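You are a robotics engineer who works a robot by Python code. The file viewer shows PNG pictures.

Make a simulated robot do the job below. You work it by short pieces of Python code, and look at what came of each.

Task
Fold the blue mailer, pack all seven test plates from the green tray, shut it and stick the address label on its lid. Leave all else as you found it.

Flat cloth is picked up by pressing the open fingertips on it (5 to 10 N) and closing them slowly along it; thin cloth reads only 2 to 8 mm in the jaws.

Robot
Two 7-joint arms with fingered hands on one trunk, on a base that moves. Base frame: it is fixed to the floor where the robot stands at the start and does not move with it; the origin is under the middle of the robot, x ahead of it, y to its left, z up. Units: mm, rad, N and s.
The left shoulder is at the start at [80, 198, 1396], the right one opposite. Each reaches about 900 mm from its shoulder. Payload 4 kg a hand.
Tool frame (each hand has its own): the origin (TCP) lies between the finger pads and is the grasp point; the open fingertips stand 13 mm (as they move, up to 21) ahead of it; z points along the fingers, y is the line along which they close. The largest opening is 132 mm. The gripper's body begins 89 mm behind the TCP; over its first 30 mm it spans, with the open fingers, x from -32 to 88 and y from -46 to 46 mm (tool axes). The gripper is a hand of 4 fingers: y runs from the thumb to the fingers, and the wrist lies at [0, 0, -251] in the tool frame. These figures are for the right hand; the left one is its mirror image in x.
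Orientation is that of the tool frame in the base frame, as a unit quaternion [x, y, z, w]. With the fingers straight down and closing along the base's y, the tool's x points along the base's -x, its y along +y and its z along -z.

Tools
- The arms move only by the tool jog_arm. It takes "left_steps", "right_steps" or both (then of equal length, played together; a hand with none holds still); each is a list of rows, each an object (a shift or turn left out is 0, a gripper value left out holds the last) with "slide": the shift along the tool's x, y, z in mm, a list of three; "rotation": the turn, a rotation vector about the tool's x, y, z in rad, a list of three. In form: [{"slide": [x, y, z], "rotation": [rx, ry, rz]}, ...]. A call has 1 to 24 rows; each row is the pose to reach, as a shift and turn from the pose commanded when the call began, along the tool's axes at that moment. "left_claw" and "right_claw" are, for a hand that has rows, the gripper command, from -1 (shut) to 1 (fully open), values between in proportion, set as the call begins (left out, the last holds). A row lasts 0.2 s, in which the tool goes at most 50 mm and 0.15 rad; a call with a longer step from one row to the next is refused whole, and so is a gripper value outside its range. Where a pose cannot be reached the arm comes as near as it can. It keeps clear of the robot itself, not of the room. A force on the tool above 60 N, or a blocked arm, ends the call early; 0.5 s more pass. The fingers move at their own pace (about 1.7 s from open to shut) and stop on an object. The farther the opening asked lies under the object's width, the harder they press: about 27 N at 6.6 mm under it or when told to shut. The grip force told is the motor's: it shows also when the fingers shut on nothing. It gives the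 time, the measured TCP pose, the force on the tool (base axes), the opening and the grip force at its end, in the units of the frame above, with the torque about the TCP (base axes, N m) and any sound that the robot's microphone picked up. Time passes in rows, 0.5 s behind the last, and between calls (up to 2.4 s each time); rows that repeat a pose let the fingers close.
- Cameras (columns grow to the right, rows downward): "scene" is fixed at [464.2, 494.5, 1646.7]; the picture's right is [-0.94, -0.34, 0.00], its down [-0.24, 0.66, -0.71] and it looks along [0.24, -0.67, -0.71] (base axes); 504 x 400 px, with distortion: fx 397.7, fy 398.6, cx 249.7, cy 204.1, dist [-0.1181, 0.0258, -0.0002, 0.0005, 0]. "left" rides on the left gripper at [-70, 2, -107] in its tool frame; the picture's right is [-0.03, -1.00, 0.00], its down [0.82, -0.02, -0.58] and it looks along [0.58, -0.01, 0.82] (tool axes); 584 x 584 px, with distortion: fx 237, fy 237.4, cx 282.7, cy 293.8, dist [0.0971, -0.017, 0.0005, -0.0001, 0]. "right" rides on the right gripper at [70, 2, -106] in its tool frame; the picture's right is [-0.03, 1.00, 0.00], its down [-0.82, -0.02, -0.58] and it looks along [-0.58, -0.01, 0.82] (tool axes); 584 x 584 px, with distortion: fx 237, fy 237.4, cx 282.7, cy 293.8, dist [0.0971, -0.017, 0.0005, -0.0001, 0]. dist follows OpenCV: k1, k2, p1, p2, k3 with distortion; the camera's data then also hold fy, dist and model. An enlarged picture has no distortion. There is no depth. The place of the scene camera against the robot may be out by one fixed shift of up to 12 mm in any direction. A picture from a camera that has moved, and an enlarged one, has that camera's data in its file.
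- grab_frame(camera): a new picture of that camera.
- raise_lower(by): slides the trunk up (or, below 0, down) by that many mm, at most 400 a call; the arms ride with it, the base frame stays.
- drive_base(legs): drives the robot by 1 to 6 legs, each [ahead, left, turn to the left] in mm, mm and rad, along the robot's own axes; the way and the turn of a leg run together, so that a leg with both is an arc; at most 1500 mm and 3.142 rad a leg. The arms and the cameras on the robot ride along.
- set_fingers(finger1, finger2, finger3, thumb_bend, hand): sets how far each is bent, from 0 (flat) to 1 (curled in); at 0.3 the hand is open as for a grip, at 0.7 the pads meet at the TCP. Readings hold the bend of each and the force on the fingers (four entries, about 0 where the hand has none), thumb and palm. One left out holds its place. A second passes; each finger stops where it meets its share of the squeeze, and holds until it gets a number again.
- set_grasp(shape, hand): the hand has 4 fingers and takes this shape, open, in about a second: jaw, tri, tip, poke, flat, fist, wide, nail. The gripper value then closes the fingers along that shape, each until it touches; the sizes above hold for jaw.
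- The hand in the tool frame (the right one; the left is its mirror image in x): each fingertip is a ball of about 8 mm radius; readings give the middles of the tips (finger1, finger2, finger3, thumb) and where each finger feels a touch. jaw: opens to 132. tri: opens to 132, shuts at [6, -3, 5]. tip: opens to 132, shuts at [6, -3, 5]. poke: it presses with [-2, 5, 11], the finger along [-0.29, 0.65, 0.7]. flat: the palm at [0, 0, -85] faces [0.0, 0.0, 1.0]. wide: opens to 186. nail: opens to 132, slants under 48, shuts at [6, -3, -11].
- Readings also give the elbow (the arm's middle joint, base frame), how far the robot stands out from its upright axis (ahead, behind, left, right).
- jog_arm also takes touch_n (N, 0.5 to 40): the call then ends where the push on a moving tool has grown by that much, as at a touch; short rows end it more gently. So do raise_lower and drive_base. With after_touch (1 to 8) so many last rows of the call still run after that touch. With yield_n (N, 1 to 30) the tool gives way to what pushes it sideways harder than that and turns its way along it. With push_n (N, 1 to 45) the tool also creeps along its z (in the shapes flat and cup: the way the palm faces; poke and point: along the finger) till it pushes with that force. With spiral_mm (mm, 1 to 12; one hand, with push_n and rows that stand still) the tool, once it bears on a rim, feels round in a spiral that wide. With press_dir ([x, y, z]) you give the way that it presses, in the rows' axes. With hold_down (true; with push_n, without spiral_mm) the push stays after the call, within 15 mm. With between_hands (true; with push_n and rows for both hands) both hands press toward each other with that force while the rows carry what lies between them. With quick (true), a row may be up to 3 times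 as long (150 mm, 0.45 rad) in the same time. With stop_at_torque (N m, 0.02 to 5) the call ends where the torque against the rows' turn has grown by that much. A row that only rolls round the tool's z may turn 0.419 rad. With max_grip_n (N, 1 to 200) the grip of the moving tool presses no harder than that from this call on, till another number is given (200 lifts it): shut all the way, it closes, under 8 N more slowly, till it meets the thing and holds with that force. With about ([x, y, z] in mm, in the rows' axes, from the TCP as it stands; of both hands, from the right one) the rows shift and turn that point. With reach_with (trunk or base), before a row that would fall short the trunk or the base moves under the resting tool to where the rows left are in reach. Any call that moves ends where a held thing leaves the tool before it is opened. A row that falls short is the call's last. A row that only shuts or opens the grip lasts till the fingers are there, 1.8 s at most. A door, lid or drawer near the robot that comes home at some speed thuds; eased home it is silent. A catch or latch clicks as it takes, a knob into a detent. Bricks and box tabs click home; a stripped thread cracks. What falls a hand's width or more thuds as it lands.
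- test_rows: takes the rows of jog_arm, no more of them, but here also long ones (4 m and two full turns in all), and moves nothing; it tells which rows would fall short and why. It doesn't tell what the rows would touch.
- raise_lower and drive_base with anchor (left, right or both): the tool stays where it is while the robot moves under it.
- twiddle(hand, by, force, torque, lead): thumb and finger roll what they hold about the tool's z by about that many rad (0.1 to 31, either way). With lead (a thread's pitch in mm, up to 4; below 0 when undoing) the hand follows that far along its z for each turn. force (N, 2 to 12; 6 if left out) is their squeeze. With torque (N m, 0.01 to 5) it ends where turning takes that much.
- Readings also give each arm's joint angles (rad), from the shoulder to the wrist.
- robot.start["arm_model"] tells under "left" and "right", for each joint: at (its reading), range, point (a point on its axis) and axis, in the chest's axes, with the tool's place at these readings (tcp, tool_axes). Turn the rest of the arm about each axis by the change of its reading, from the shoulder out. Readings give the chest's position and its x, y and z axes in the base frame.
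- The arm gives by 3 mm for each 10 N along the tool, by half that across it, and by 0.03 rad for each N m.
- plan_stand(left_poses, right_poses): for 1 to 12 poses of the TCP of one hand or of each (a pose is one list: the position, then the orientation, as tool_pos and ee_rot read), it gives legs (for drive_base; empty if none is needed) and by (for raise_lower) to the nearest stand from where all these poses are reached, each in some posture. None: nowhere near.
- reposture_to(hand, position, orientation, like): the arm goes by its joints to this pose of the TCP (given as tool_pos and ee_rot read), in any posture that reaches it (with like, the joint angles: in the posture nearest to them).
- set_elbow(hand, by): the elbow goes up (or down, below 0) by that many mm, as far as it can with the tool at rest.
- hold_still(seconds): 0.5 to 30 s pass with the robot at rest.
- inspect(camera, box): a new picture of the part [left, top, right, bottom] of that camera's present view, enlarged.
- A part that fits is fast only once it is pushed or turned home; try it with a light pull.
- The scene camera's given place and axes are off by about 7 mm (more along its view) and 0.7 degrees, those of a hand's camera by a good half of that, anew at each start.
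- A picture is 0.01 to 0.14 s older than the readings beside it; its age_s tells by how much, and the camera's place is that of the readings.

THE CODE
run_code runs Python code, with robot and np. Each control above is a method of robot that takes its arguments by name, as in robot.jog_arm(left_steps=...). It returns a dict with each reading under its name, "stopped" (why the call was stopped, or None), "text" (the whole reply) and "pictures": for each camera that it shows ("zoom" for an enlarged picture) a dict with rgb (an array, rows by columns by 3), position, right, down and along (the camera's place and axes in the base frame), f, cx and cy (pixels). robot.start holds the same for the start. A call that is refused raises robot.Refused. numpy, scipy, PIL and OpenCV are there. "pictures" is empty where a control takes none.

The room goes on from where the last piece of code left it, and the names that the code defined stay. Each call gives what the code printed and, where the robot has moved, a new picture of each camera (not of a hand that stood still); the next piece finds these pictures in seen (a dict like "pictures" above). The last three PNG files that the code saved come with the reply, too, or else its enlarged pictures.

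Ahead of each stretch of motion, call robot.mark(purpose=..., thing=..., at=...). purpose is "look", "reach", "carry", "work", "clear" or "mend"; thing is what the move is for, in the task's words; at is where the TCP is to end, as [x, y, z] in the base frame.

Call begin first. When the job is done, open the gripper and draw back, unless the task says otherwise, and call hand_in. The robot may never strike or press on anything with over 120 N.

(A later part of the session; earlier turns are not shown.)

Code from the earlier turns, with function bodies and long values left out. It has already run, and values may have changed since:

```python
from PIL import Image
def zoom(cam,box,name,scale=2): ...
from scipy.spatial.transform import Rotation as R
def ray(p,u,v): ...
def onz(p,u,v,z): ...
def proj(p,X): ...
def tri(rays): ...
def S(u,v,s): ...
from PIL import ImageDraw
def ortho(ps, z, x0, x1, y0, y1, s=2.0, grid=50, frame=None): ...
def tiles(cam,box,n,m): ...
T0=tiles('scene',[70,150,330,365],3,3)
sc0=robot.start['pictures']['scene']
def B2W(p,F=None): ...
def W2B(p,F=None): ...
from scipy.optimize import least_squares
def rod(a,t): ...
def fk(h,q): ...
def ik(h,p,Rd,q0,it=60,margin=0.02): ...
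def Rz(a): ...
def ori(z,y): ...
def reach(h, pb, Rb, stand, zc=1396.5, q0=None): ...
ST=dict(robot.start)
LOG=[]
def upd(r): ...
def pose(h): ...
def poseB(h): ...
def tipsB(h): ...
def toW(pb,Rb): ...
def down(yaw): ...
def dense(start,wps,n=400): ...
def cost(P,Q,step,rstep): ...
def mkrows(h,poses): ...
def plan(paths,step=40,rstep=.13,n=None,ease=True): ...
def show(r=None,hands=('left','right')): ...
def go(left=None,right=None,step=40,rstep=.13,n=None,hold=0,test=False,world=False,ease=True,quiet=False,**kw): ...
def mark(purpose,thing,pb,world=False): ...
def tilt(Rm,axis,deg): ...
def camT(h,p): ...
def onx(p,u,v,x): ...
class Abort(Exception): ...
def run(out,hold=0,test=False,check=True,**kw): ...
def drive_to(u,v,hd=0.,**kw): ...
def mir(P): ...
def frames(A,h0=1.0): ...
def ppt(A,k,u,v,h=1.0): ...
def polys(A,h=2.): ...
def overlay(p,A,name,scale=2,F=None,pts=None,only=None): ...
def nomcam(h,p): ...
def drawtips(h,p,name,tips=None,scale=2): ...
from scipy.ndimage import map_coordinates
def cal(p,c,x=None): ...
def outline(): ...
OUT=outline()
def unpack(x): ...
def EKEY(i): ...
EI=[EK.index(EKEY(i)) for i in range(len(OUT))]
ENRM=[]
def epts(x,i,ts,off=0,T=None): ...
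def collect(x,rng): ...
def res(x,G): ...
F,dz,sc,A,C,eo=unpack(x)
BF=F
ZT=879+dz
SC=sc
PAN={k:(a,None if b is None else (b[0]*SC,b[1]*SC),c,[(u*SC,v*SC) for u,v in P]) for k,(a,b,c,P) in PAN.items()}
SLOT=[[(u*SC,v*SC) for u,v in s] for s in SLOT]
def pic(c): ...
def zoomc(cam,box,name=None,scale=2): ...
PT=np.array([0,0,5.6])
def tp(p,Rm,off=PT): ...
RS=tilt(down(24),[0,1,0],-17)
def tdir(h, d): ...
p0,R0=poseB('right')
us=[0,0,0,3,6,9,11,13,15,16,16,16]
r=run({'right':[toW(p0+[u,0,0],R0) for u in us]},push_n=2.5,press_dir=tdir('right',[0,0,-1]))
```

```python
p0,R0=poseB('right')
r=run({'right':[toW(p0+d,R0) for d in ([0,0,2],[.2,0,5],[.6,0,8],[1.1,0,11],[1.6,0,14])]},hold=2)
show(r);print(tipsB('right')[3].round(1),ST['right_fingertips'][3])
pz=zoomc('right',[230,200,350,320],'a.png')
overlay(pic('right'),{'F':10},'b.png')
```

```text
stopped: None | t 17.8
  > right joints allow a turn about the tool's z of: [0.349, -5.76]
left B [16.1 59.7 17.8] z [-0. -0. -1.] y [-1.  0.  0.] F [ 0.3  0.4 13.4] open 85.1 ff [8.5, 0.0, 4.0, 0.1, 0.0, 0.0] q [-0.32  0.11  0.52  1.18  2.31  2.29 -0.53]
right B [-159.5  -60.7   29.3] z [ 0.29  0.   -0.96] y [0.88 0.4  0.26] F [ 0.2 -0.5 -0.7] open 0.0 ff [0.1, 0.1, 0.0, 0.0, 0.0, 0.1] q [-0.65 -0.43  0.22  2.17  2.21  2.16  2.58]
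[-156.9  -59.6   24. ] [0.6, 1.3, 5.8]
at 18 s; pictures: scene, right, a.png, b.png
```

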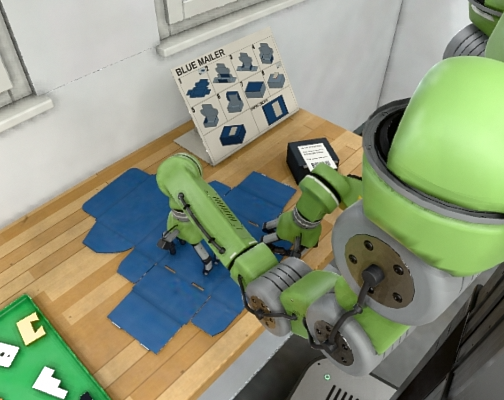

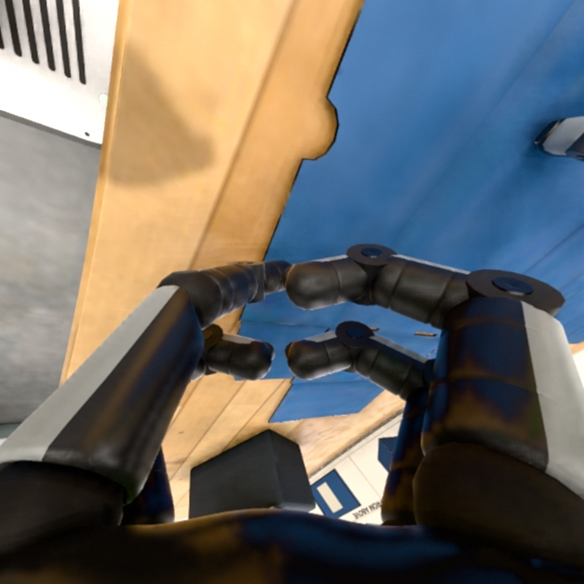

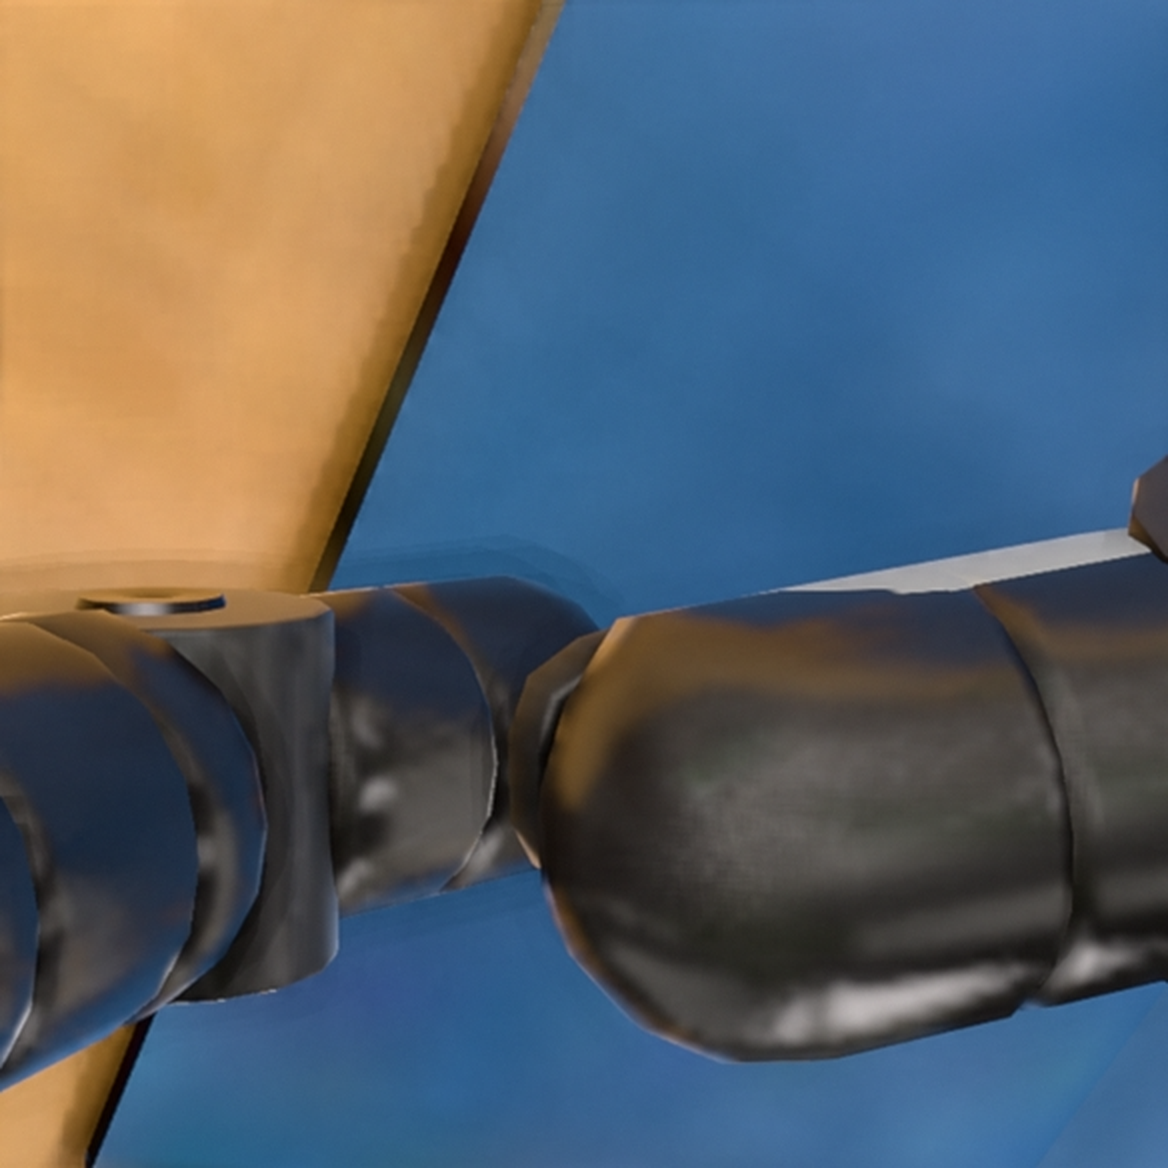

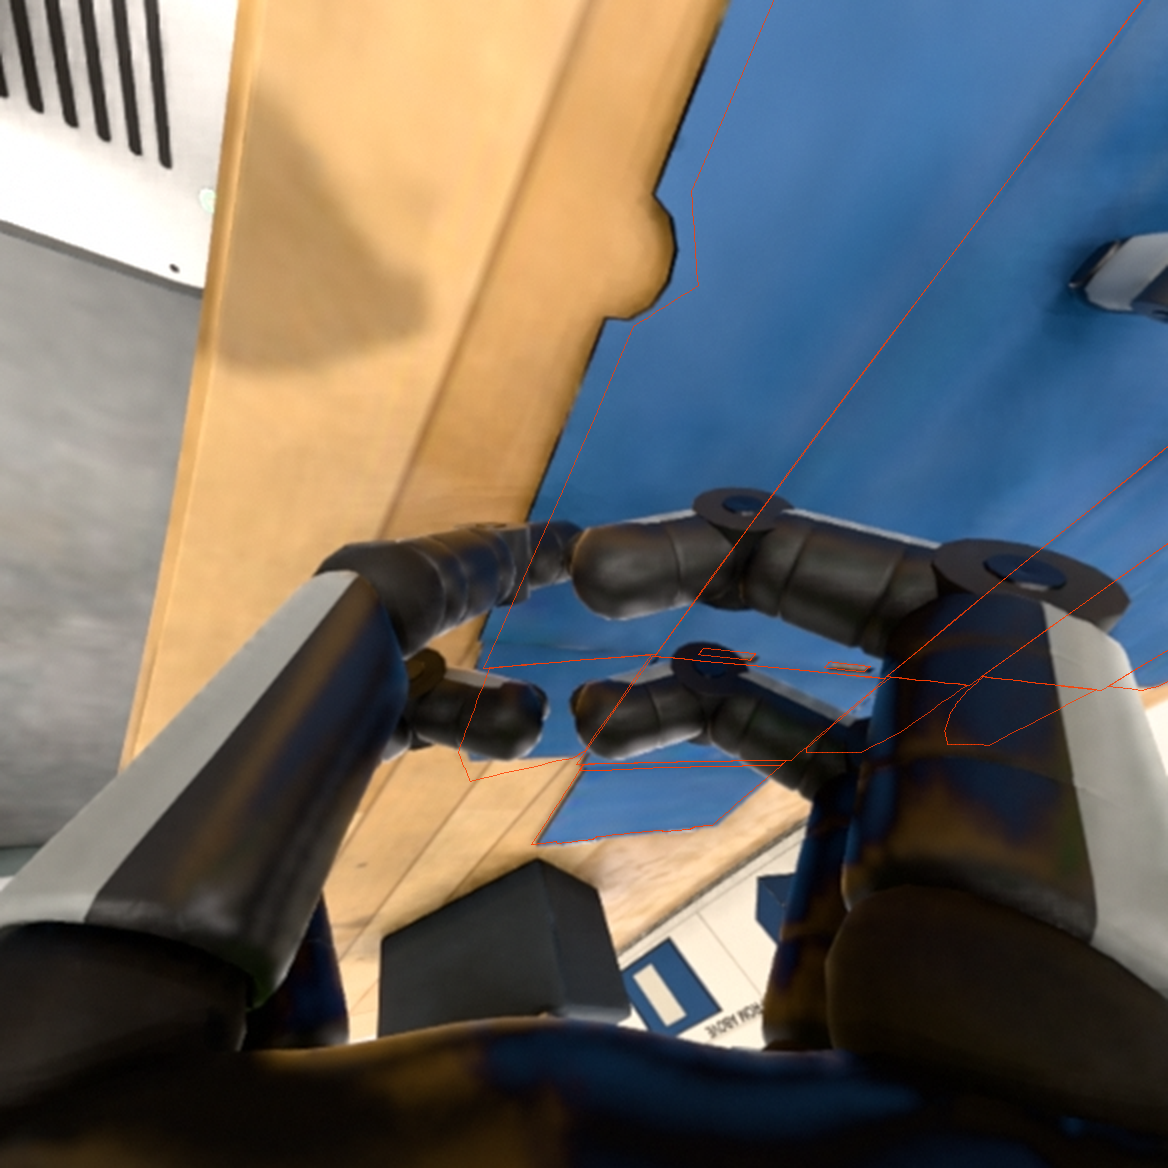

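```python
pz=zoomc('right',[515,105,584,175],'a.png')
im=Image.fromarray((255*(pz['rgb']/255.)**.6).astype(np.uint8)).resize((1168,1168),Image.LANCZOS);d=ImageDraw.Draw(im)
t=B2W(tipsB('left')[1]);w=t-pz['position'];w/=np.linalg.norm(w);a=np.cross(w,[0,0,1]);a/=np.linalg.norm(a);b=np.cross(w,a)
d.line([tuple(x) for x in (proj(pz,[t+8*(a*np.cos(s)+b*np.sin(s)) for s in np.linspace(0,6.3,40)])+.5)*2],fill=(255,0,0));im.save('a.png')
print(tipsB('left').round(1))
def camtcp(h):
    p=robot.grab_frame(camera=h)['pictures'][h];P,Rm=pose(h)
    return W2B(p['position']-Rm@(np.array([-70,2,-107.]) if h=='left' else np.array([70,2,-106.])))
print(camtcp('left').round(1),poseB('left')[0].round(1),camtcp('right').round(1),poseB('right')[0].round(1))
print([ (round(l['time'],1),l['left_tool_pos'],l['left_force'][2]) for l in LOG[-5:]])
pz2=zoomc('scene',[195,255,235,290],'b.png')
```

```text
[[-34.1  77.8  12.7]
 [-34.4  41.3  13.1]
 [ 67.5  41.4  13. ]
 [ 65.8  77.4  12.8]]
[15.1 59.4 16. ] [16.1 59.7 17.8] [-158.9  -59.8   31.5] [-159.5  -60.7   29.3]
[(10.6, [780.1, -5.2, 900.4], 1.1), (11.7, [782.6, -4.9, 895.6], 13.2), (13.4, [782.4, -4.7, 895.9], 11.6), (16.3, [781.7, -4.5, 897.4], 11.0), (17.8, [784.0, -3.5, 897.7], 13.4)]
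at 18 s; pictures: a.png, b.png
```

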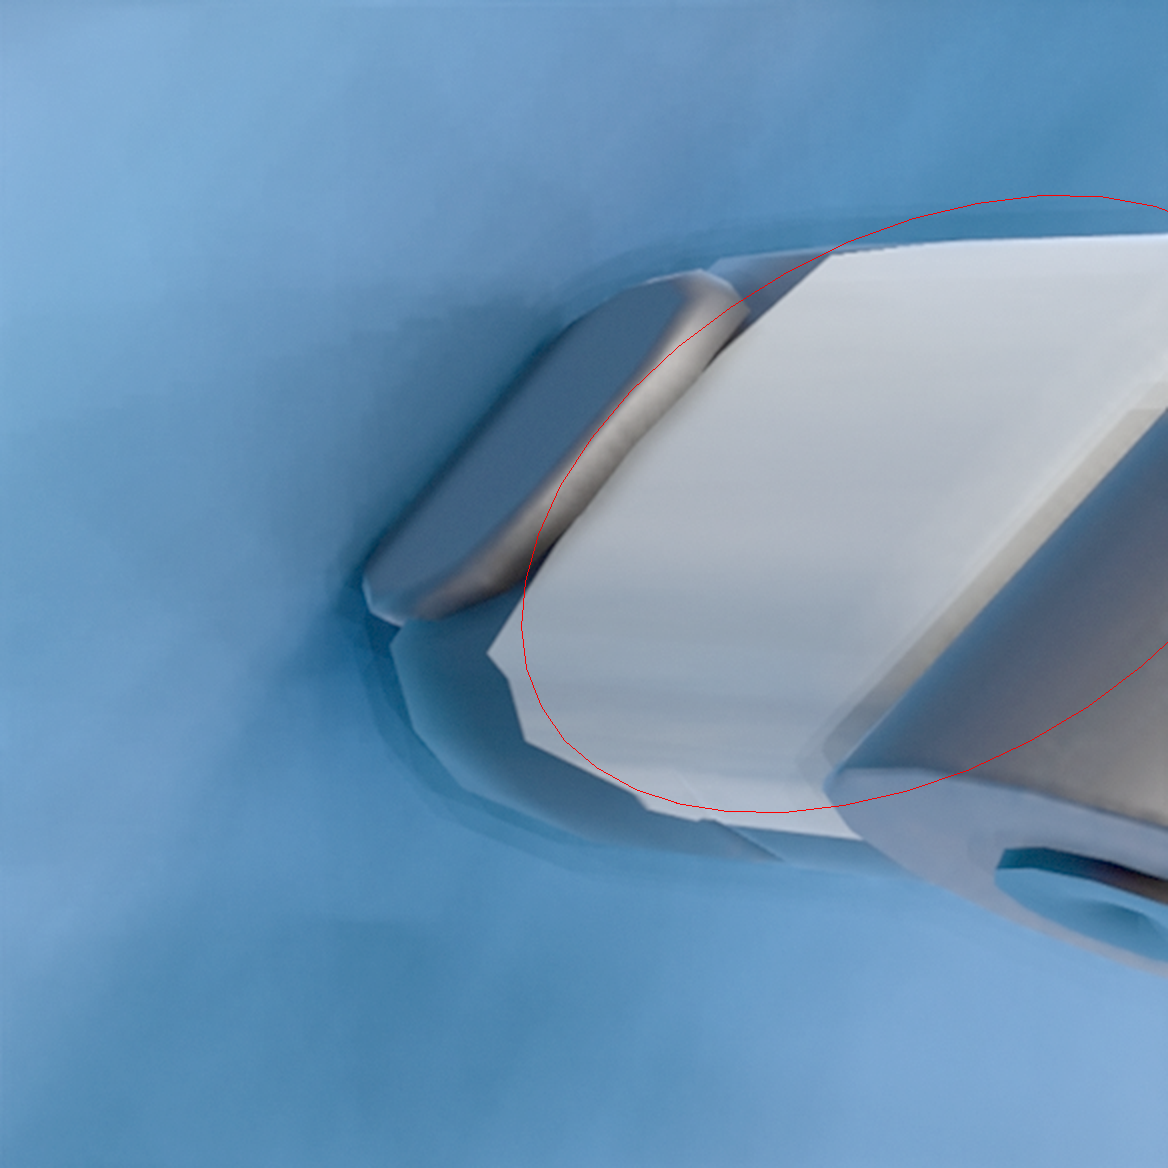

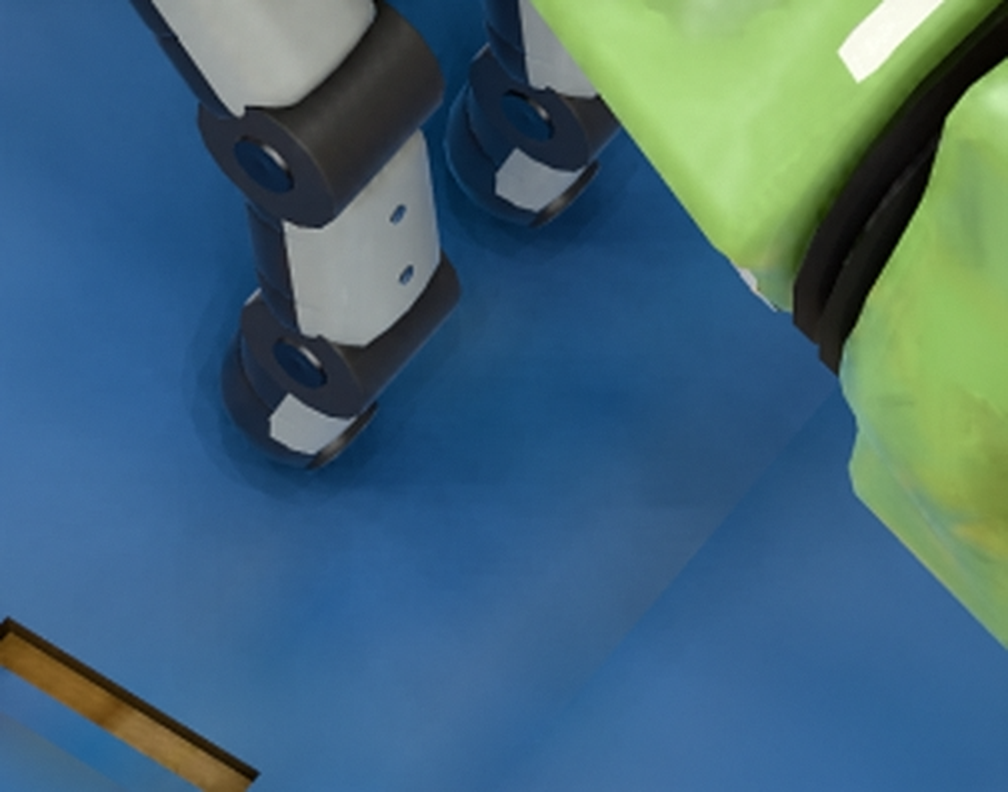

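```python
mark('mend','blue mailer front wall',[-160,-25,15])
pL,RL=poseB('left')
r=go(left=[(pL,RL)],n=2,push_n=28,hold_down=True)
RS=tilt(down(24),[0,1,0],-20)
r=go(right=[tp([-168,-40,18],RS),tp([-171,-26,12],RS)],step=15)
p0,R0=poseB('right')
us=[0,0,0,0,2,5,8,11,14,17,19,19,19]
r=run({'right':[toW(p0+[u,0,0],R0) for u in us]},push_n=8,press_dir=tdir('right',[0,0,-1]))
show(r);print(tipsB('right')[3].round(1),ST['right_fingertips'][3])
pz=zoomc('right',[230,200,350,320],'a.png')
overlay(pic('right'),{},'b.png')
```

```text
stopped: None | t 18.7
  > left joints allow a turn about the tool's z of: [2.618, -3.491]
left B [16.9 58.1 16.5] z [-0. -0. -1.] y [-1.  0.  0.] F [ 0.3  2.1 26.5] open 84.2 ff [13.9, 3.2, 8.7, 0.0, 0.0, 0.1] q [-0.32  0.12  0.52  1.18  2.32  2.28 -0.53]
stopped: None | t 20.8
  > right joints allow a turn about the tool's z of: [0.175, -5.934]
right B [-171.3  -26.    19. ] z [ 0.35 -0.   -0.94] y [0.86 0.41 0.31] F [0.8 0.2 0.3] open 0.0 ff [0.1, 0.0, 0.1, 0.0, 0.0, 0.0] q [-0.83 -0.4   0.18  2.14  2.18  2.07  2.8 ]
stopped: None | t 23.9
  > right joints allow a turn about the tool's z of: [0.175, -5.934]
left B [16.5 58.7 17.2] z [-0. -0. -1.] y [-1.  0.  0.] F [ 4.1  0.5 28.2] open 83.9 ff [16.1, 4.7, 6.8, 0.0, 0.0, 0.1] q [-0.31  0.13  0.51  1.16  2.32  2.28 -0.52]
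right B [-154.6  -23.1   19.4] z [ 0.34 -0.   -0.94] y [0.86 0.41 0.31] F [-13.6   2.4   8.2] open 0.0 ff [0.0, 0.0, 0.0, 0.0, 17.7, 0.0] q [-0.78 -0.36  0.19  2.1   2.2   2.08  2.75]
[-157.   -25.5   10.3] [-0.1, -5.8, 7.8]
at 24 s; pictures: scene, right, a.png, b.png
```

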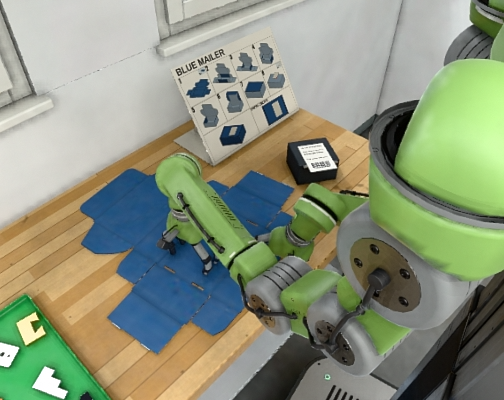

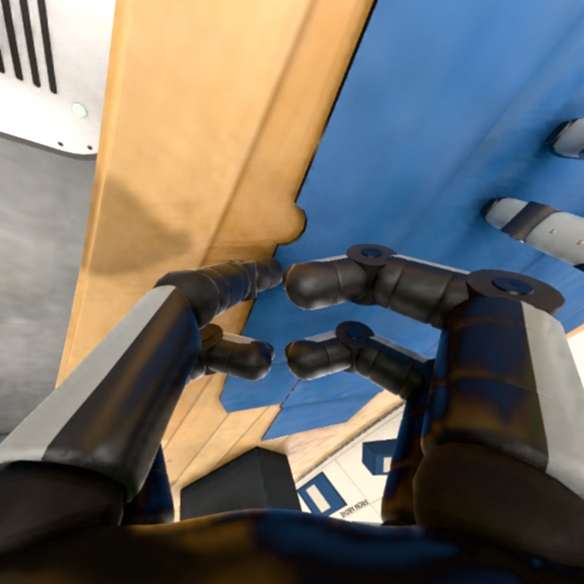

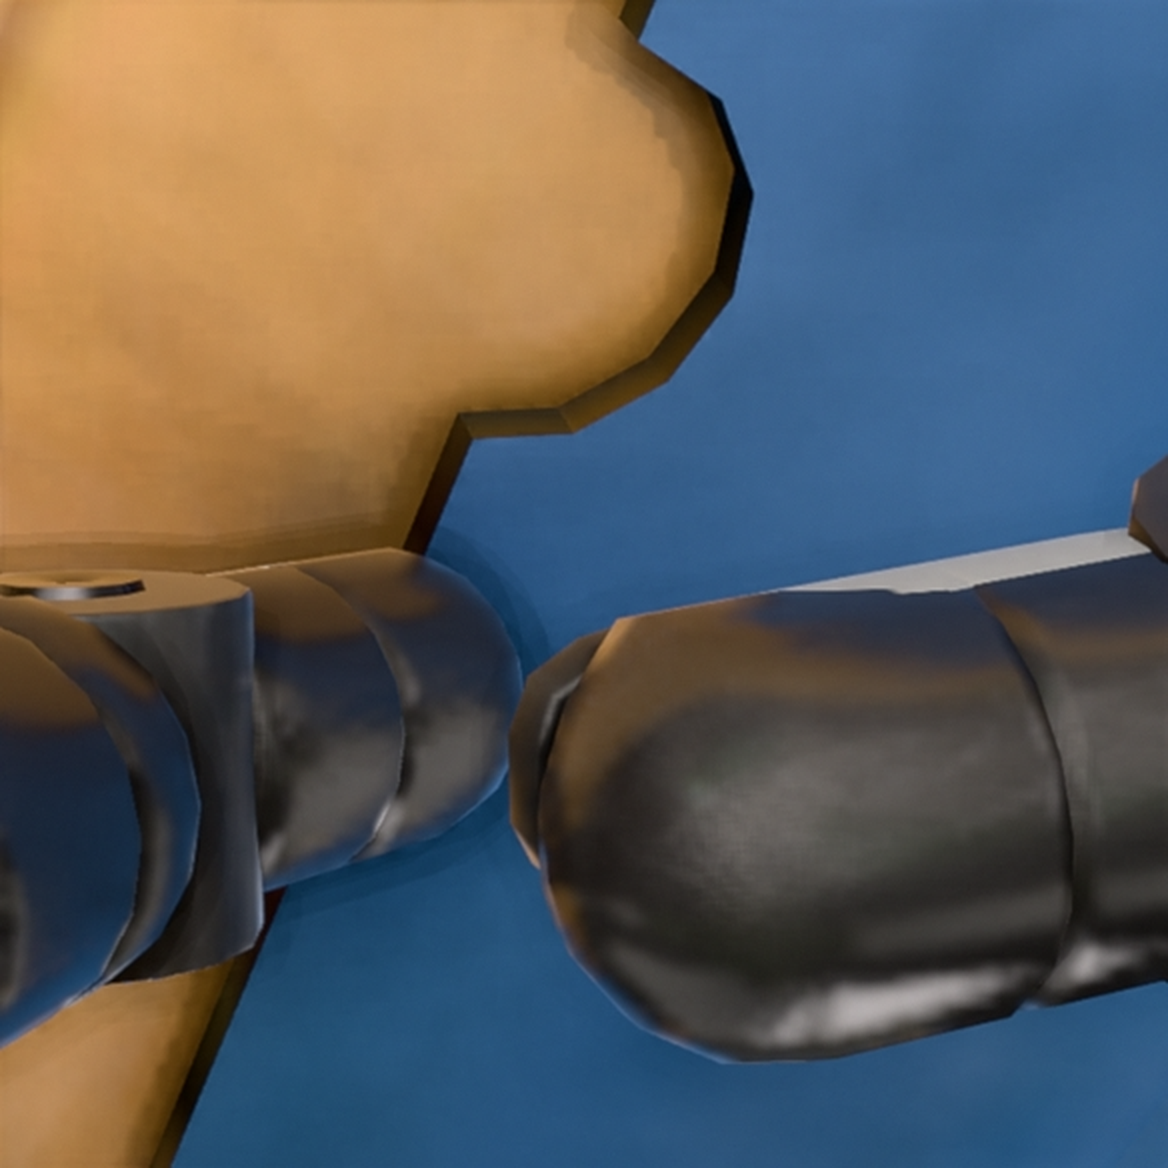

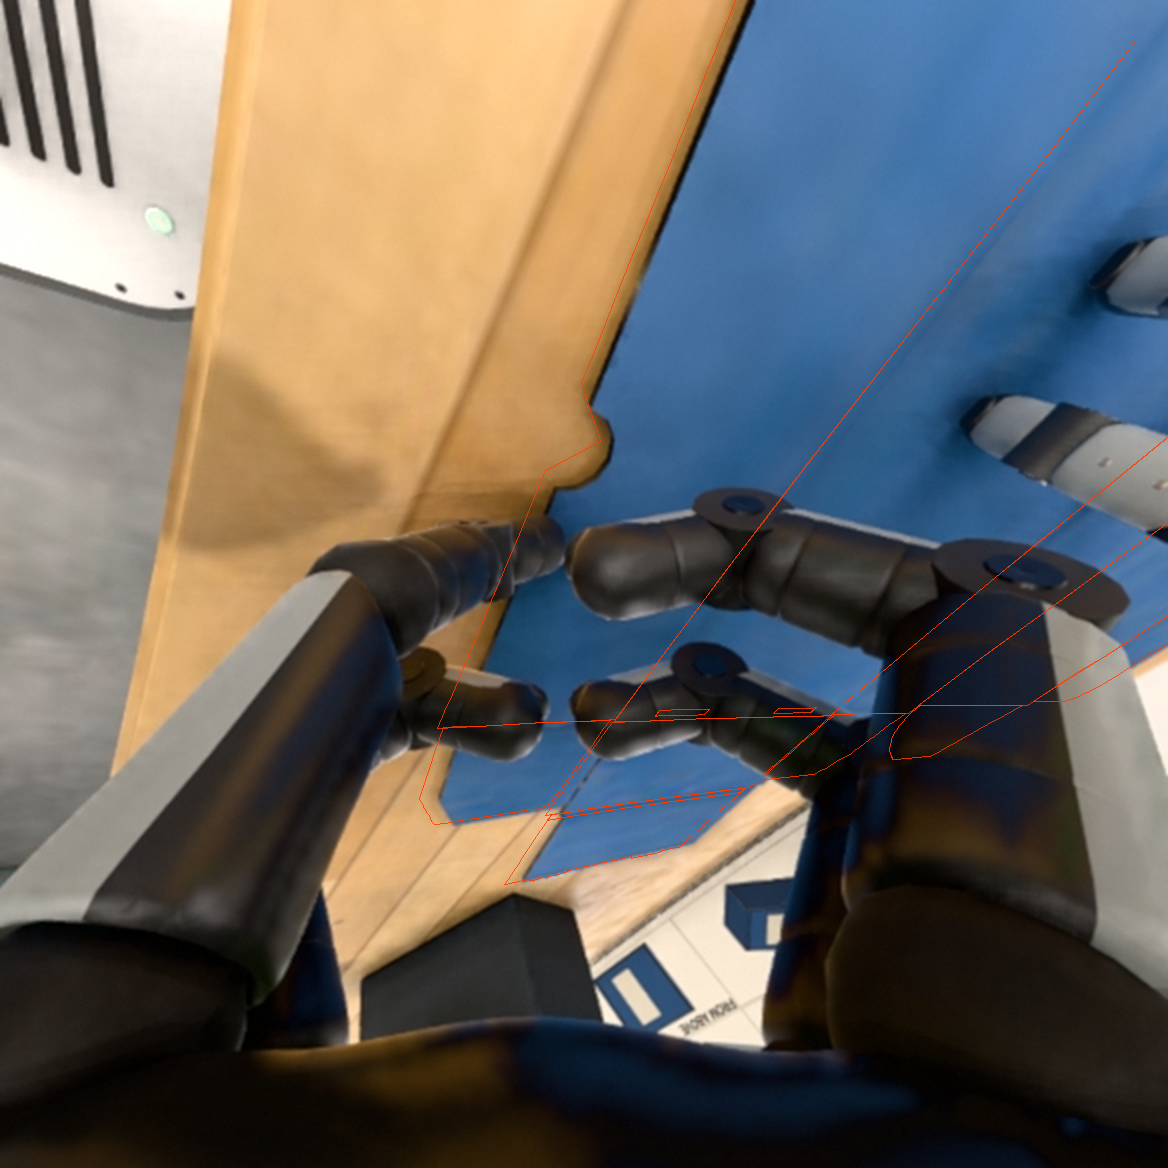

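```python
p0,R0=poseB('right')
r=run({'right':[toW(p0+d,R0) for d in ([0,0,1.5],[0,0,3],[0,0,5],[.1,0,7],[.3,0,9],[.5,0,11])]},hold=2)
show(r);print(tipsB('right')[3].round(1),ST['right_fingertips'][3])
pz=zoomc('right',[230,200,350,320],'a.png')
overlay(pic('right'),{},'b.png')
```

```text
stopped: None | t 26.0
  > right joints allow a turn about the tool's z of: [0.175, -5.934]
left B [18.4 58.5 17.2] z [-0.   -0.01 -1.  ] y [-1. -0.  0.] F [ 1.5  1.2 29.5] open 86.2 ff [13.9, 6.3, 9.8, 0.1, 0.1, 0.0] q [-0.31  0.13  0.51  1.17  2.32  2.28 -0.52]
right B [-150.5  -26.3   27.4] z [ 0.35 -0.   -0.94] y [0.86 0.41 0.31] F [-0.3  1.1 -0.9] open 0.0 ff [0.0, 0.0, 0.0, 0.0, 0.0, 0.0] q [-0.77 -0.36  0.2   2.11  2.17  2.1   2.72]
[-149.1  -26.5   22.8] [0.0, -0.3, 4.8]
at 26 s; pictures: scene, right, a.png, b.png
```

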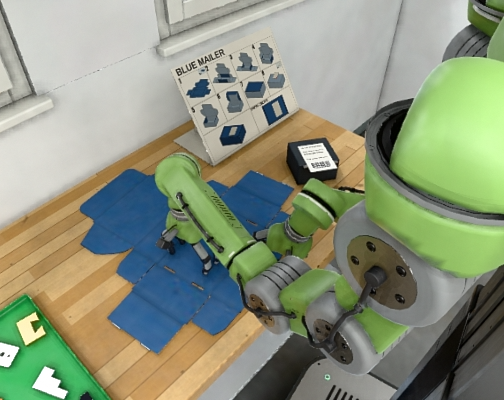

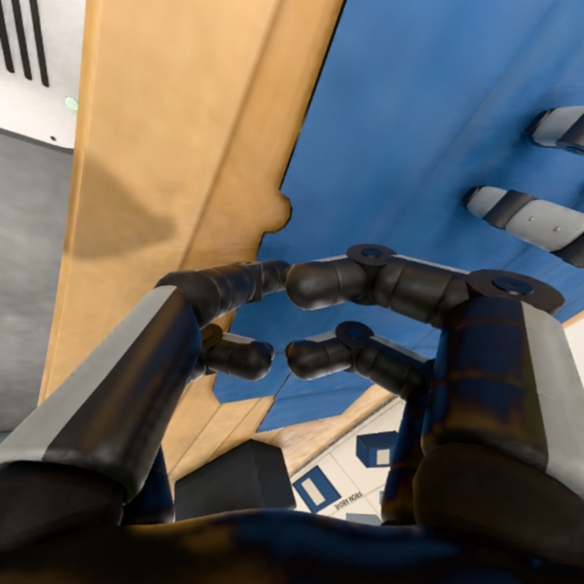

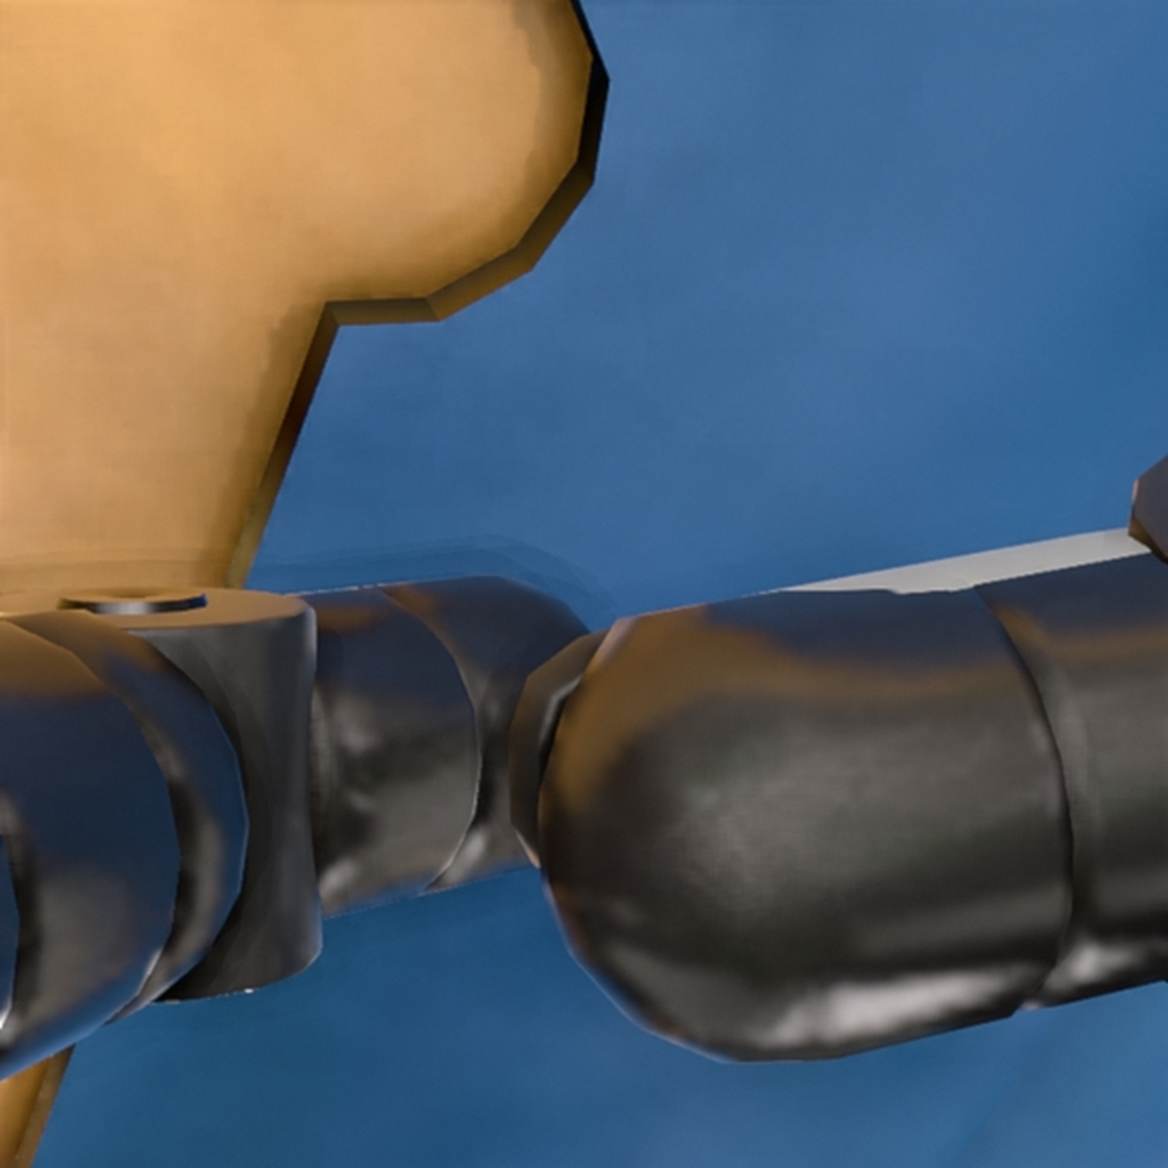

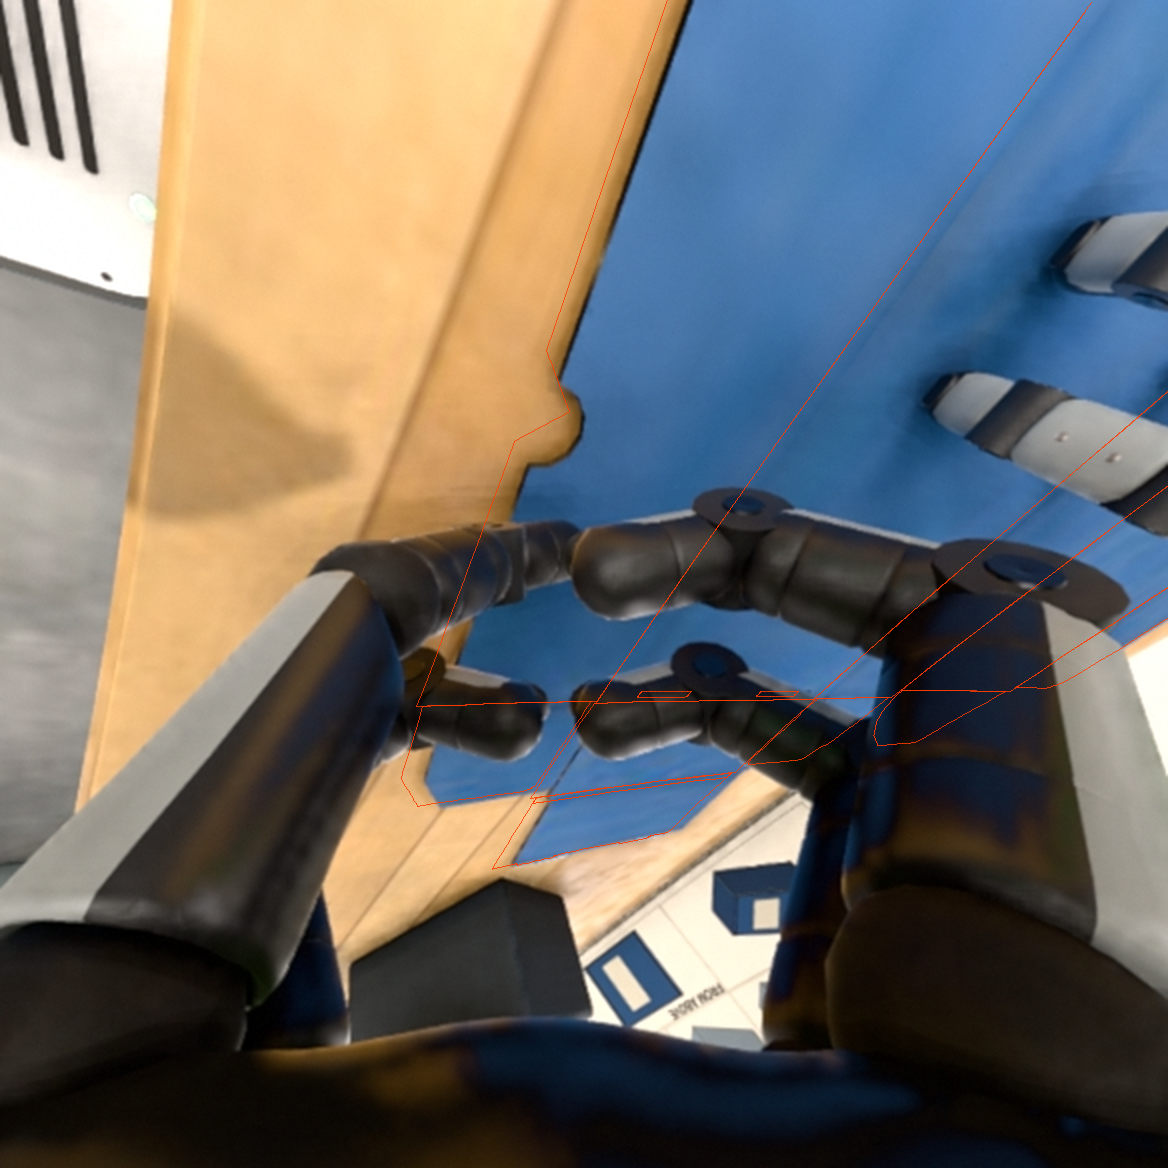

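```python
pr=pic('right')
E=np.array([onz(pr,u,v,ZT) for u,v in [(86,2),(75,150),(62,245),(39,398)]]);print(E.round(1))
s0=cal(sc0,'scene')
zs=[cal(p,'scene') for p in T0]
pe=np.polyfit(E[:,1],E[:,0],1);print('edge',pe,np.degrees(np.arctan(pe[0])))
TA=-np.arctan(pe[0]);TF=(np.array([np.polyval(pe,0.),0.]),TA)
ortho([s0]+zs,ZT,-100,700,-700,600,1.0,50,TF).save('a.png')
def fitpose(views,A={},panels=None,F0=None,rngs=(10,4),free=()):
    F0=F0 or BF;x=np.zeros(3+len(free))
    def Fx(x):return (F0[0]+x[:2],F0[1]+x[2]*1e-3)
    def Ax(x):
        a=dict(A)
        for k,d in zip(free,x[3:]):a[k]=a.get(k,0)+d
        return a
    def pts(x,i,ts,off,T):
        k,a,b=OUT[i];P=(a+(b-a)*ts[:,None])*SC+ENRM[i]*(off+eo[EI[i]])
        return B2W(np.c_[P,np.full(len(ts),2.)]@T[k][0].T+T[k][1],Fx(x))
    for rng in rngs:
        G=[];T=frames(Ax(x))
        for q in views:
            im=q['rgb'].astype(float);bl=im[...,2]-im[...,0];H,W=bl.shape
            for i,(k,a,b) in enumerate(OUT):
                if panels and k not in panels:continue
                n=max(2,int(np.linalg.norm(b-a)/8));ts=np.linspace(.2,.8,n)
                X=[pts(x,i,ts,o,T) for o in(-rng,rng)];D=X[0]-q['position']
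                if (D@q['along']/np.linalg.norm(D,axis=1)).min()<.5:continue
                U=[proj(q,Y) for Y in X];ds=[]
                for j in range(n):
                    uv=U[0][j]+(U[1][j]-U[0][j])*np.linspace(0,1,161)[:,None]
                    if uv.min()<2 or uv[:,0].max()>W-3 or uv[:,1].max()>H-3:continue
                    pr=map_coordinates(bl,[uv[:,1],uv[:,0]],order=1)
                    if pr[:8].min()<50 or pr[-8:].max()>-40:continue
                    th=pr[:8].mean()*.35;m=np.argmax(pr<th)
                    if (pr[m:]>th+10).any() or np.sum(np.abs(pr)<35)>60:continue
                    ds.append(ray(q,*uv[m])[1])
                if ds:G.append((q['position'],i,np.array(ds)))
        def rs(x):
            T=frames(Ax(x));o=[x[3:]/20]
            for c,i,D in G:
                X=pts(x,i,np.array([0,1.]),0,T);n=np.cross(X[0]-c,X[1]-c);n/=np.linalg.norm(n);o.append(D@n*np.linalg.norm(X.mean(0)-c)/np.sqrt(len(D)))
            return np.concatenate(o)
        s=least_squares(rs,x,loss='soft_l1',f_scale=.5);x=s.x
    print('fit',len(G),'edges rms',round(float(np.sqrt(2*s.cost/max(1,len(G)))),2),'shift',x[:2].round(1),'turn deg',round(np.degrees(x[2]*1e-3),2),{k:round(Ax(x)[k],1) for k in free})
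    return Fx(x),Ax(x)
vs=[cal(p,'scene') for p in tiles('scene',[70,150,330,365],2,2)]
F1,_=fitpose(vs,rngs=(16,8,4));print(F1[0],np.degrees(F1[1]))
print('in table frame',W2B([*F1[0],0],TF)[:2],np.degrees(F1[1]-TA),'base',W2B([*ST['robot x, y, heading'][:2],0],TF)[:2])
```

```text
[[ 547.6   27.2  879.9]
 [ 533.6   -7.   879.9]
 [ 518.   -42.6  879.9]
 [ 474.8 -147.6  879.9]]
edge [4.17252409e-01 5.36259748e+02] 22.648454987451018
fit 24 edges rms 0.37 shift [ 5.4 -0.6] turn deg 1.71 {}
[758.93883064 -57.97313693] -12.734632977837093
in table frame [227.83122061  32.24582566] 9.913822009613925 base [-264.97146017  -44.46289611]
at 26 s; pictures: a.png
```

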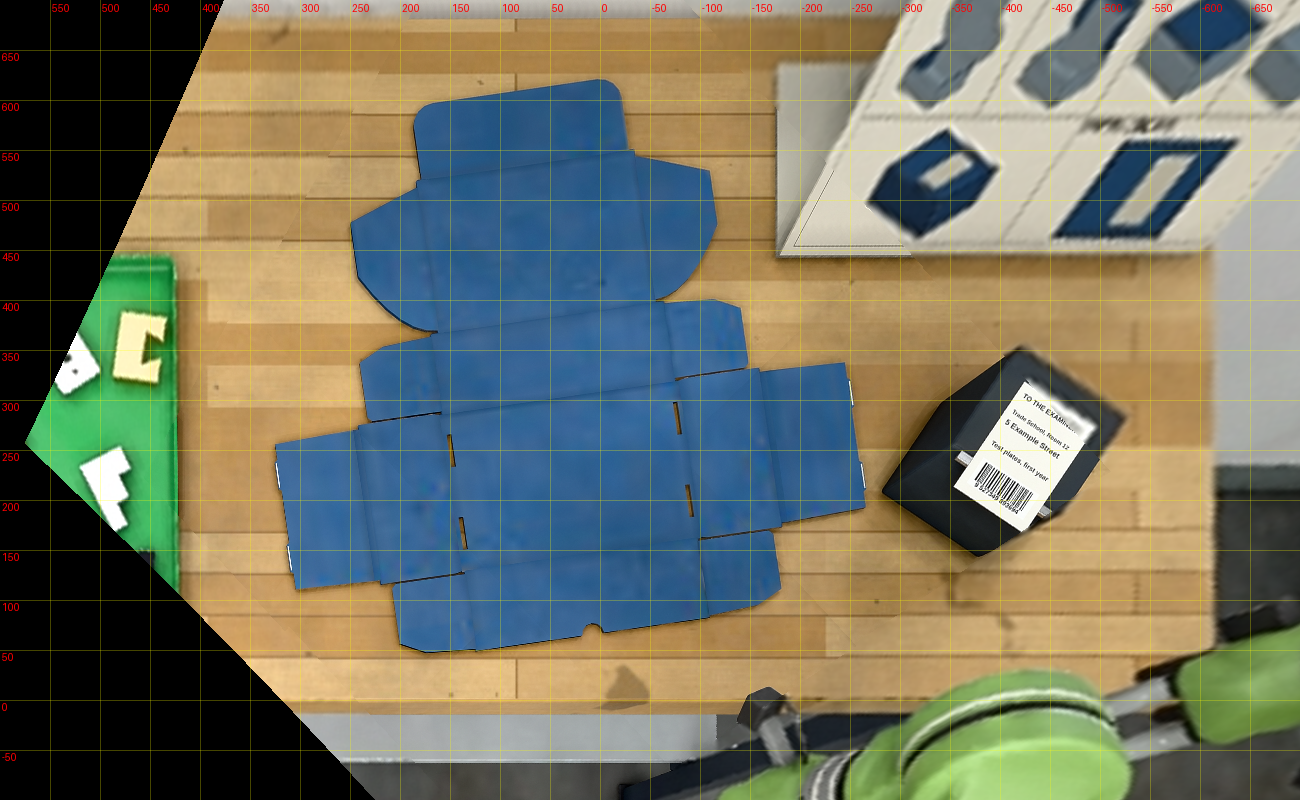

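```python
BF=F1
def chain(P,rs,ds=6):
    o=[]
    for a,b,ra,rb in zip(P[:-1],P[1:],rs[:-1],rs[1:]):
        a=np.array(a,float);b=np.array(b,float);n=max(2,int(np.linalg.norm(b-a)/ds))
        o+=[[*(a+(b-a)*t),ra+(rb-ra)*t] for t in np.linspace(0,1,n)]
    return o
def fchain(op):
    ops=[0,84,132,186]
    J=np.array([[[42,-44],[26,-11],[8,5]],[[61,-51.6],[62,-16],[50,5.3]],[[60,-52],[73.4,-18.4],[74,5.3]],[[63,-53],[86,-28],[102,-13]]])
    return [(40,-95)]+[(np.interp(op,ops,J[:,i,0]),np.interp(op,ops,J[:,i,1])) for i in range(3)]
FR=[12,11.5,9.7,8]
def handsph(h,shape,op=132):
    S_={}
    for nm,sx,sy in(('f1',1,1),('f2',-1,1),('f3',-1,-1),('th',1,-1)):
        if shape=='poke':
            P=[(18,-40,-95),(12.3,-27,-45),(7.3,-15.6,-11.2),(.3,0,5.6)] if nm=='th' else [(18*sx,y*sy,z) for y,z in[(40,-95),(61,-51),(33,-26),(10.5,-33.5)]]
        else:P=[(18*sx,y*sy,z) for y,z in fchain(op)]
        S_[nm]=chain(P,FR)
    S_['palm']=[[x,y,z,15] for x in(-20,0,20) for y in(-32,-11,11,32) for z in(-103,-125)]+[[0,0,z,42] for z in(-150,-170,-190)]+[[0,0,z,50] for z in(-220,-251)]
    S_['cam']=[[76,2,-112,19],[55,2,-122,14]]
    S_={k:np.array(v,float) for k,v in S_.items()}
    if h=='left':
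        for v in S_.values():v[:,0]*=-1
    return S_
def place(S_,p,Rm):return {k:np.c_[v[:,:3]@Rm.T+p,v[:,3]] for k,v in S_.items()}
from matplotlib.path import Path as MPath
def dpoly(X,P2):
    P2=np.array(P2);a=P2;b=np.roll(P2,-1,0);ab=b-a
    t=np.clip(((X[:,None,:2]-a)*ab).sum(2)/(ab*ab).sum(1),0,1);d=np.linalg.norm(X[:,None,:2]-(a+t[...,None]*ab),axis=2).min(1)
    d[MPath(P2).contains_points(X[:,:2])]=0
    return np.hypot(d,X[:,2]-1)-1
def clear(W,A,other=None,lim=12,skip=()):
    T=frames(A);o=[]
    for k,v in W.items():
        for pn in PAN:
            if pn in skip:continue
            d=(dpoly((v[:,:3]-T[pn][1])@T[pn][0],PAN[pn][3])-v[:,3]).min()
            if d<lim:o.append((k,pn,round(float(d))))
        if other:
            for k2,v2 in other.items():
                d=(np.linalg.norm(v[:,None,:3]-v2[None,:,:3],axis=2)-v[:,None,3]-v2[None,:,3]).min()
                if d<lim+10:o.append((k,'other '+k2,round(float(d))))
    return o
def tipoff(h,op,sx=1):  # middle of the camera-side pair
    return np.array([18.*sx*(1 if h=='right' else -1),0,fchain(op)[3][1]])
def Ry(d):return R.from_euler('y',d,degrees=True).as_matrix()
def Rx(d):return R.from_euler('x',d,degrees=True).as_matrix()
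def Rzd(d):return R.from_euler('z',d,degrees=True).as_matrix()
RLh=Ry(-22)@down(270);oL=tipoff('left',172)
LH=place(handsph('left','wide',172),*tp([22,12,10],RLh,oL))
RW0=Rx(20)@down(114);print(RW0@[-.29,.65,.7])
for K in(10,30,50,70,90,105):
    A={'K':K};tip=ppt(A,'lid',173,-118,1-21)
    for roll in (max(0,K-35),):
        W=place(handsph('right','poke'),*tp(tip,Ry(-roll)@RW0))
        q,e,a=reach('right',*tp(tip,Ry(-roll)@RW0),(-462,0,0))
        print(K,roll,tip.round(),clear(W,A,LH),'L',[c for c in clear(LH,A) if c[1]!='base'],round(e),q.round(1))
```

```text
Traceback (most recent call last):
  File "code28", line 28, in <module>
    from matplotlib.path import Path as MPath
ModuleNotFoundError: No module named 'matplotlib'
at 26 s; pictures: none, as the robot has not moved
```

```python
def inpoly(X,P2):
    a=P2;b=np.roll(P2,-1,0);x=X[:,0:1];y=X[:,1:2]
    c=((a[:,1]>y)!=(b[:,1]>y))&(x<(b[:,0]-a[:,0])*(y-a[:,1])/(b[:,1]-a[:,1]+1e-12)+a[:,0])
    return c.sum(1)%2==1
def dpoly(X,P2):
    P2=np.array(P2);a=P2;b=np.roll(P2,-1,0);ab=b-a
    t=np.clip(((X[:,None,:2]-a)*ab).sum(2)/(ab*ab).sum(1),0,1);d=np.linalg.norm(X[:,None,:2]-(a+t[...,None]*ab),axis=2).min(1)
    d[inpoly(X,P2)]=0
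    return np.hypot(d,X[:,2]-1)-1
def clear(W,A,other=None,lim=12,skip=()):
    T=frames(A);o=[]
    for k,v in W.items():
        for pn in PAN:
            if pn in skip:continue
            d=(dpoly((v[:,:3]-T[pn][1])@T[pn][0],PAN[pn][3])-v[:,3]).min()
            if d<lim:o.append(f'{k}-{pn}:{d:.0f}')
        if other:
            for k2,v2 in other.items():
                d=(np.linalg.norm(v[:,None,:3]-v2[None,:,:3],axis=2)-v[:,None,3]-v2[None,:,3]).min()
                if d<lim+10:o.append(f'{k}-other.{k2}:{d:.0f}')
    return ' '.join(o)
def tipoff(h,op,sx=1):  # middle of the camera-side pair
    return np.array([18.*sx*(1 if h=='right' else -1),0,fchain(op)[3][1]])
def Ry(d):return R.from_euler('y',d,degrees=True).as_matrix()
def Rx(d):return R.from_euler('x',d,degrees=True).as_matrix()
def Rzd(d):return R.from_euler('z',d,degrees=True).as_matrix()
RLh=Ry(-22)@down(270);oL=tipoff('left',172)
LH=place(handsph('left','wide',172),*tp([22,12,10],RLh,oL))
RW0=Rx(20)@down(114);print(RW0@[-.29,.65,.7])
for K in(10,30,50,70,90,105):
    A={'K':K};tip=ppt(A,'lid',173,-118,1-19)
    for roll in (max(0,K-35),):
        W=place(handsph('right','poke'),*tp(tip,Ry(-roll)@RW0))
        q,e,a=reach('right',*tp(tip,Ry(-roll)@RW0),(-462,0,0))
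        print(K,roll,tip.round(),clear(W,A,LH),'| L',clear(LH,A,skip=['base']),round(e),q.round(1))
```

```text
[ 5.49364717e-04  9.08248004e-01 -4.14349202e-01]
10 0 [ 175. -118.   -1.] f2-lid:12 f2-wR:12 f3-wR:-11 th-lid:12 th-eKR:9 th-wR:-7 | L th-SL:7 12 [ 0.   0.9 -0.4  1.1  2.8  1.9  0.5]
30 0 [ 170. -118.   32.] f2-lid:4 f2-wR:3 f3-wR:-10 th-lid:12 th-wR:-11 | L th-SL:7 0 [0.  0.7 0.1 0.9 2.8 2.  0.5]
50 15 [ 154. -118.   61.] f2-lid:2 f2-wR:-0 f3-wR:-11 th-lid:12 th-wR:-10 | L th-SL:7 0 [0.  0.3 0.2 1.3 2.8 2.  0.5]
70 35 [ 129. -118.   83.] f2-lid:2 f2-wR:-0 f3-wR:-11 th-lid:12 th-wR:-10 | L th-SL:7 14 [-0.   0.1  0.   1.9  2.8  1.8  0.6]
90 55 [  98. -118.   95.] f2-lid:2 f2-wR:-0 f3-wR:-11 th-lid:12 th-wR:-10 | L th-SL:7 19 [-0.2  0.1 -0.4  2.3  2.8  1.2  0.9]
105 70 [  73. -118.   97.] f2-lid:2 f2-wR:-0 f3-wR:-11 th-lid:12 th-wR:-10 | L f2-K:8 f2-lid:11 f3-K:8 f3-lid:11 f3-eKL:11 th-SL:7 palm-lid:9 palm-tuck:10 5 [ 0.  -1.1  1.6  0.7  1.7 -0.5  2.8]
at 26 s; pictures: none, as the robot has not moved
```

```python
pL,RL=poseB('left');pR,RR=poseB('right')
RE=Rx(12)@down(114)
wl=[(pL+[0,0,22],RL),([-20,35,42],down(225)),([-86,0,35],down(270)),([-86,0,14],down(270))]
wr=[(pR+[-5,-30,25],RR),([-120,-150,75],Ry(-14)@down(70)),([-40,-215,80],Ry(-8)@RE)]
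go(left=wl,right=wr,test=True)
for p,Rm in wl[2:]:print(reach('left',p,Rm,(-499,0,0),q0=ST['left_joint angles']))
print(W2B([*ST['robot x, y, heading'][:2],0]))
```

```text
TEST 15 rows: every row is in reach
(array([-0.53484455, -0.03959011,  0.43507134,  1.54974759,  2.12843705,
        2.53704833,  1.09241264]), np.float64(0.10156610493918232), np.float64(6.87522697987486e-05))
(array([-0.53503909, -0.02653393,  0.37952482,  1.53565243,  2.21602441,
        2.42165851,  1.18025609]), np.float64(0.0011940629809699572), np.float64(2.5172487392574837e-06))
[-498.65075389    9.28093887 -879.89580371]
at 26 s; pictures: scene
```

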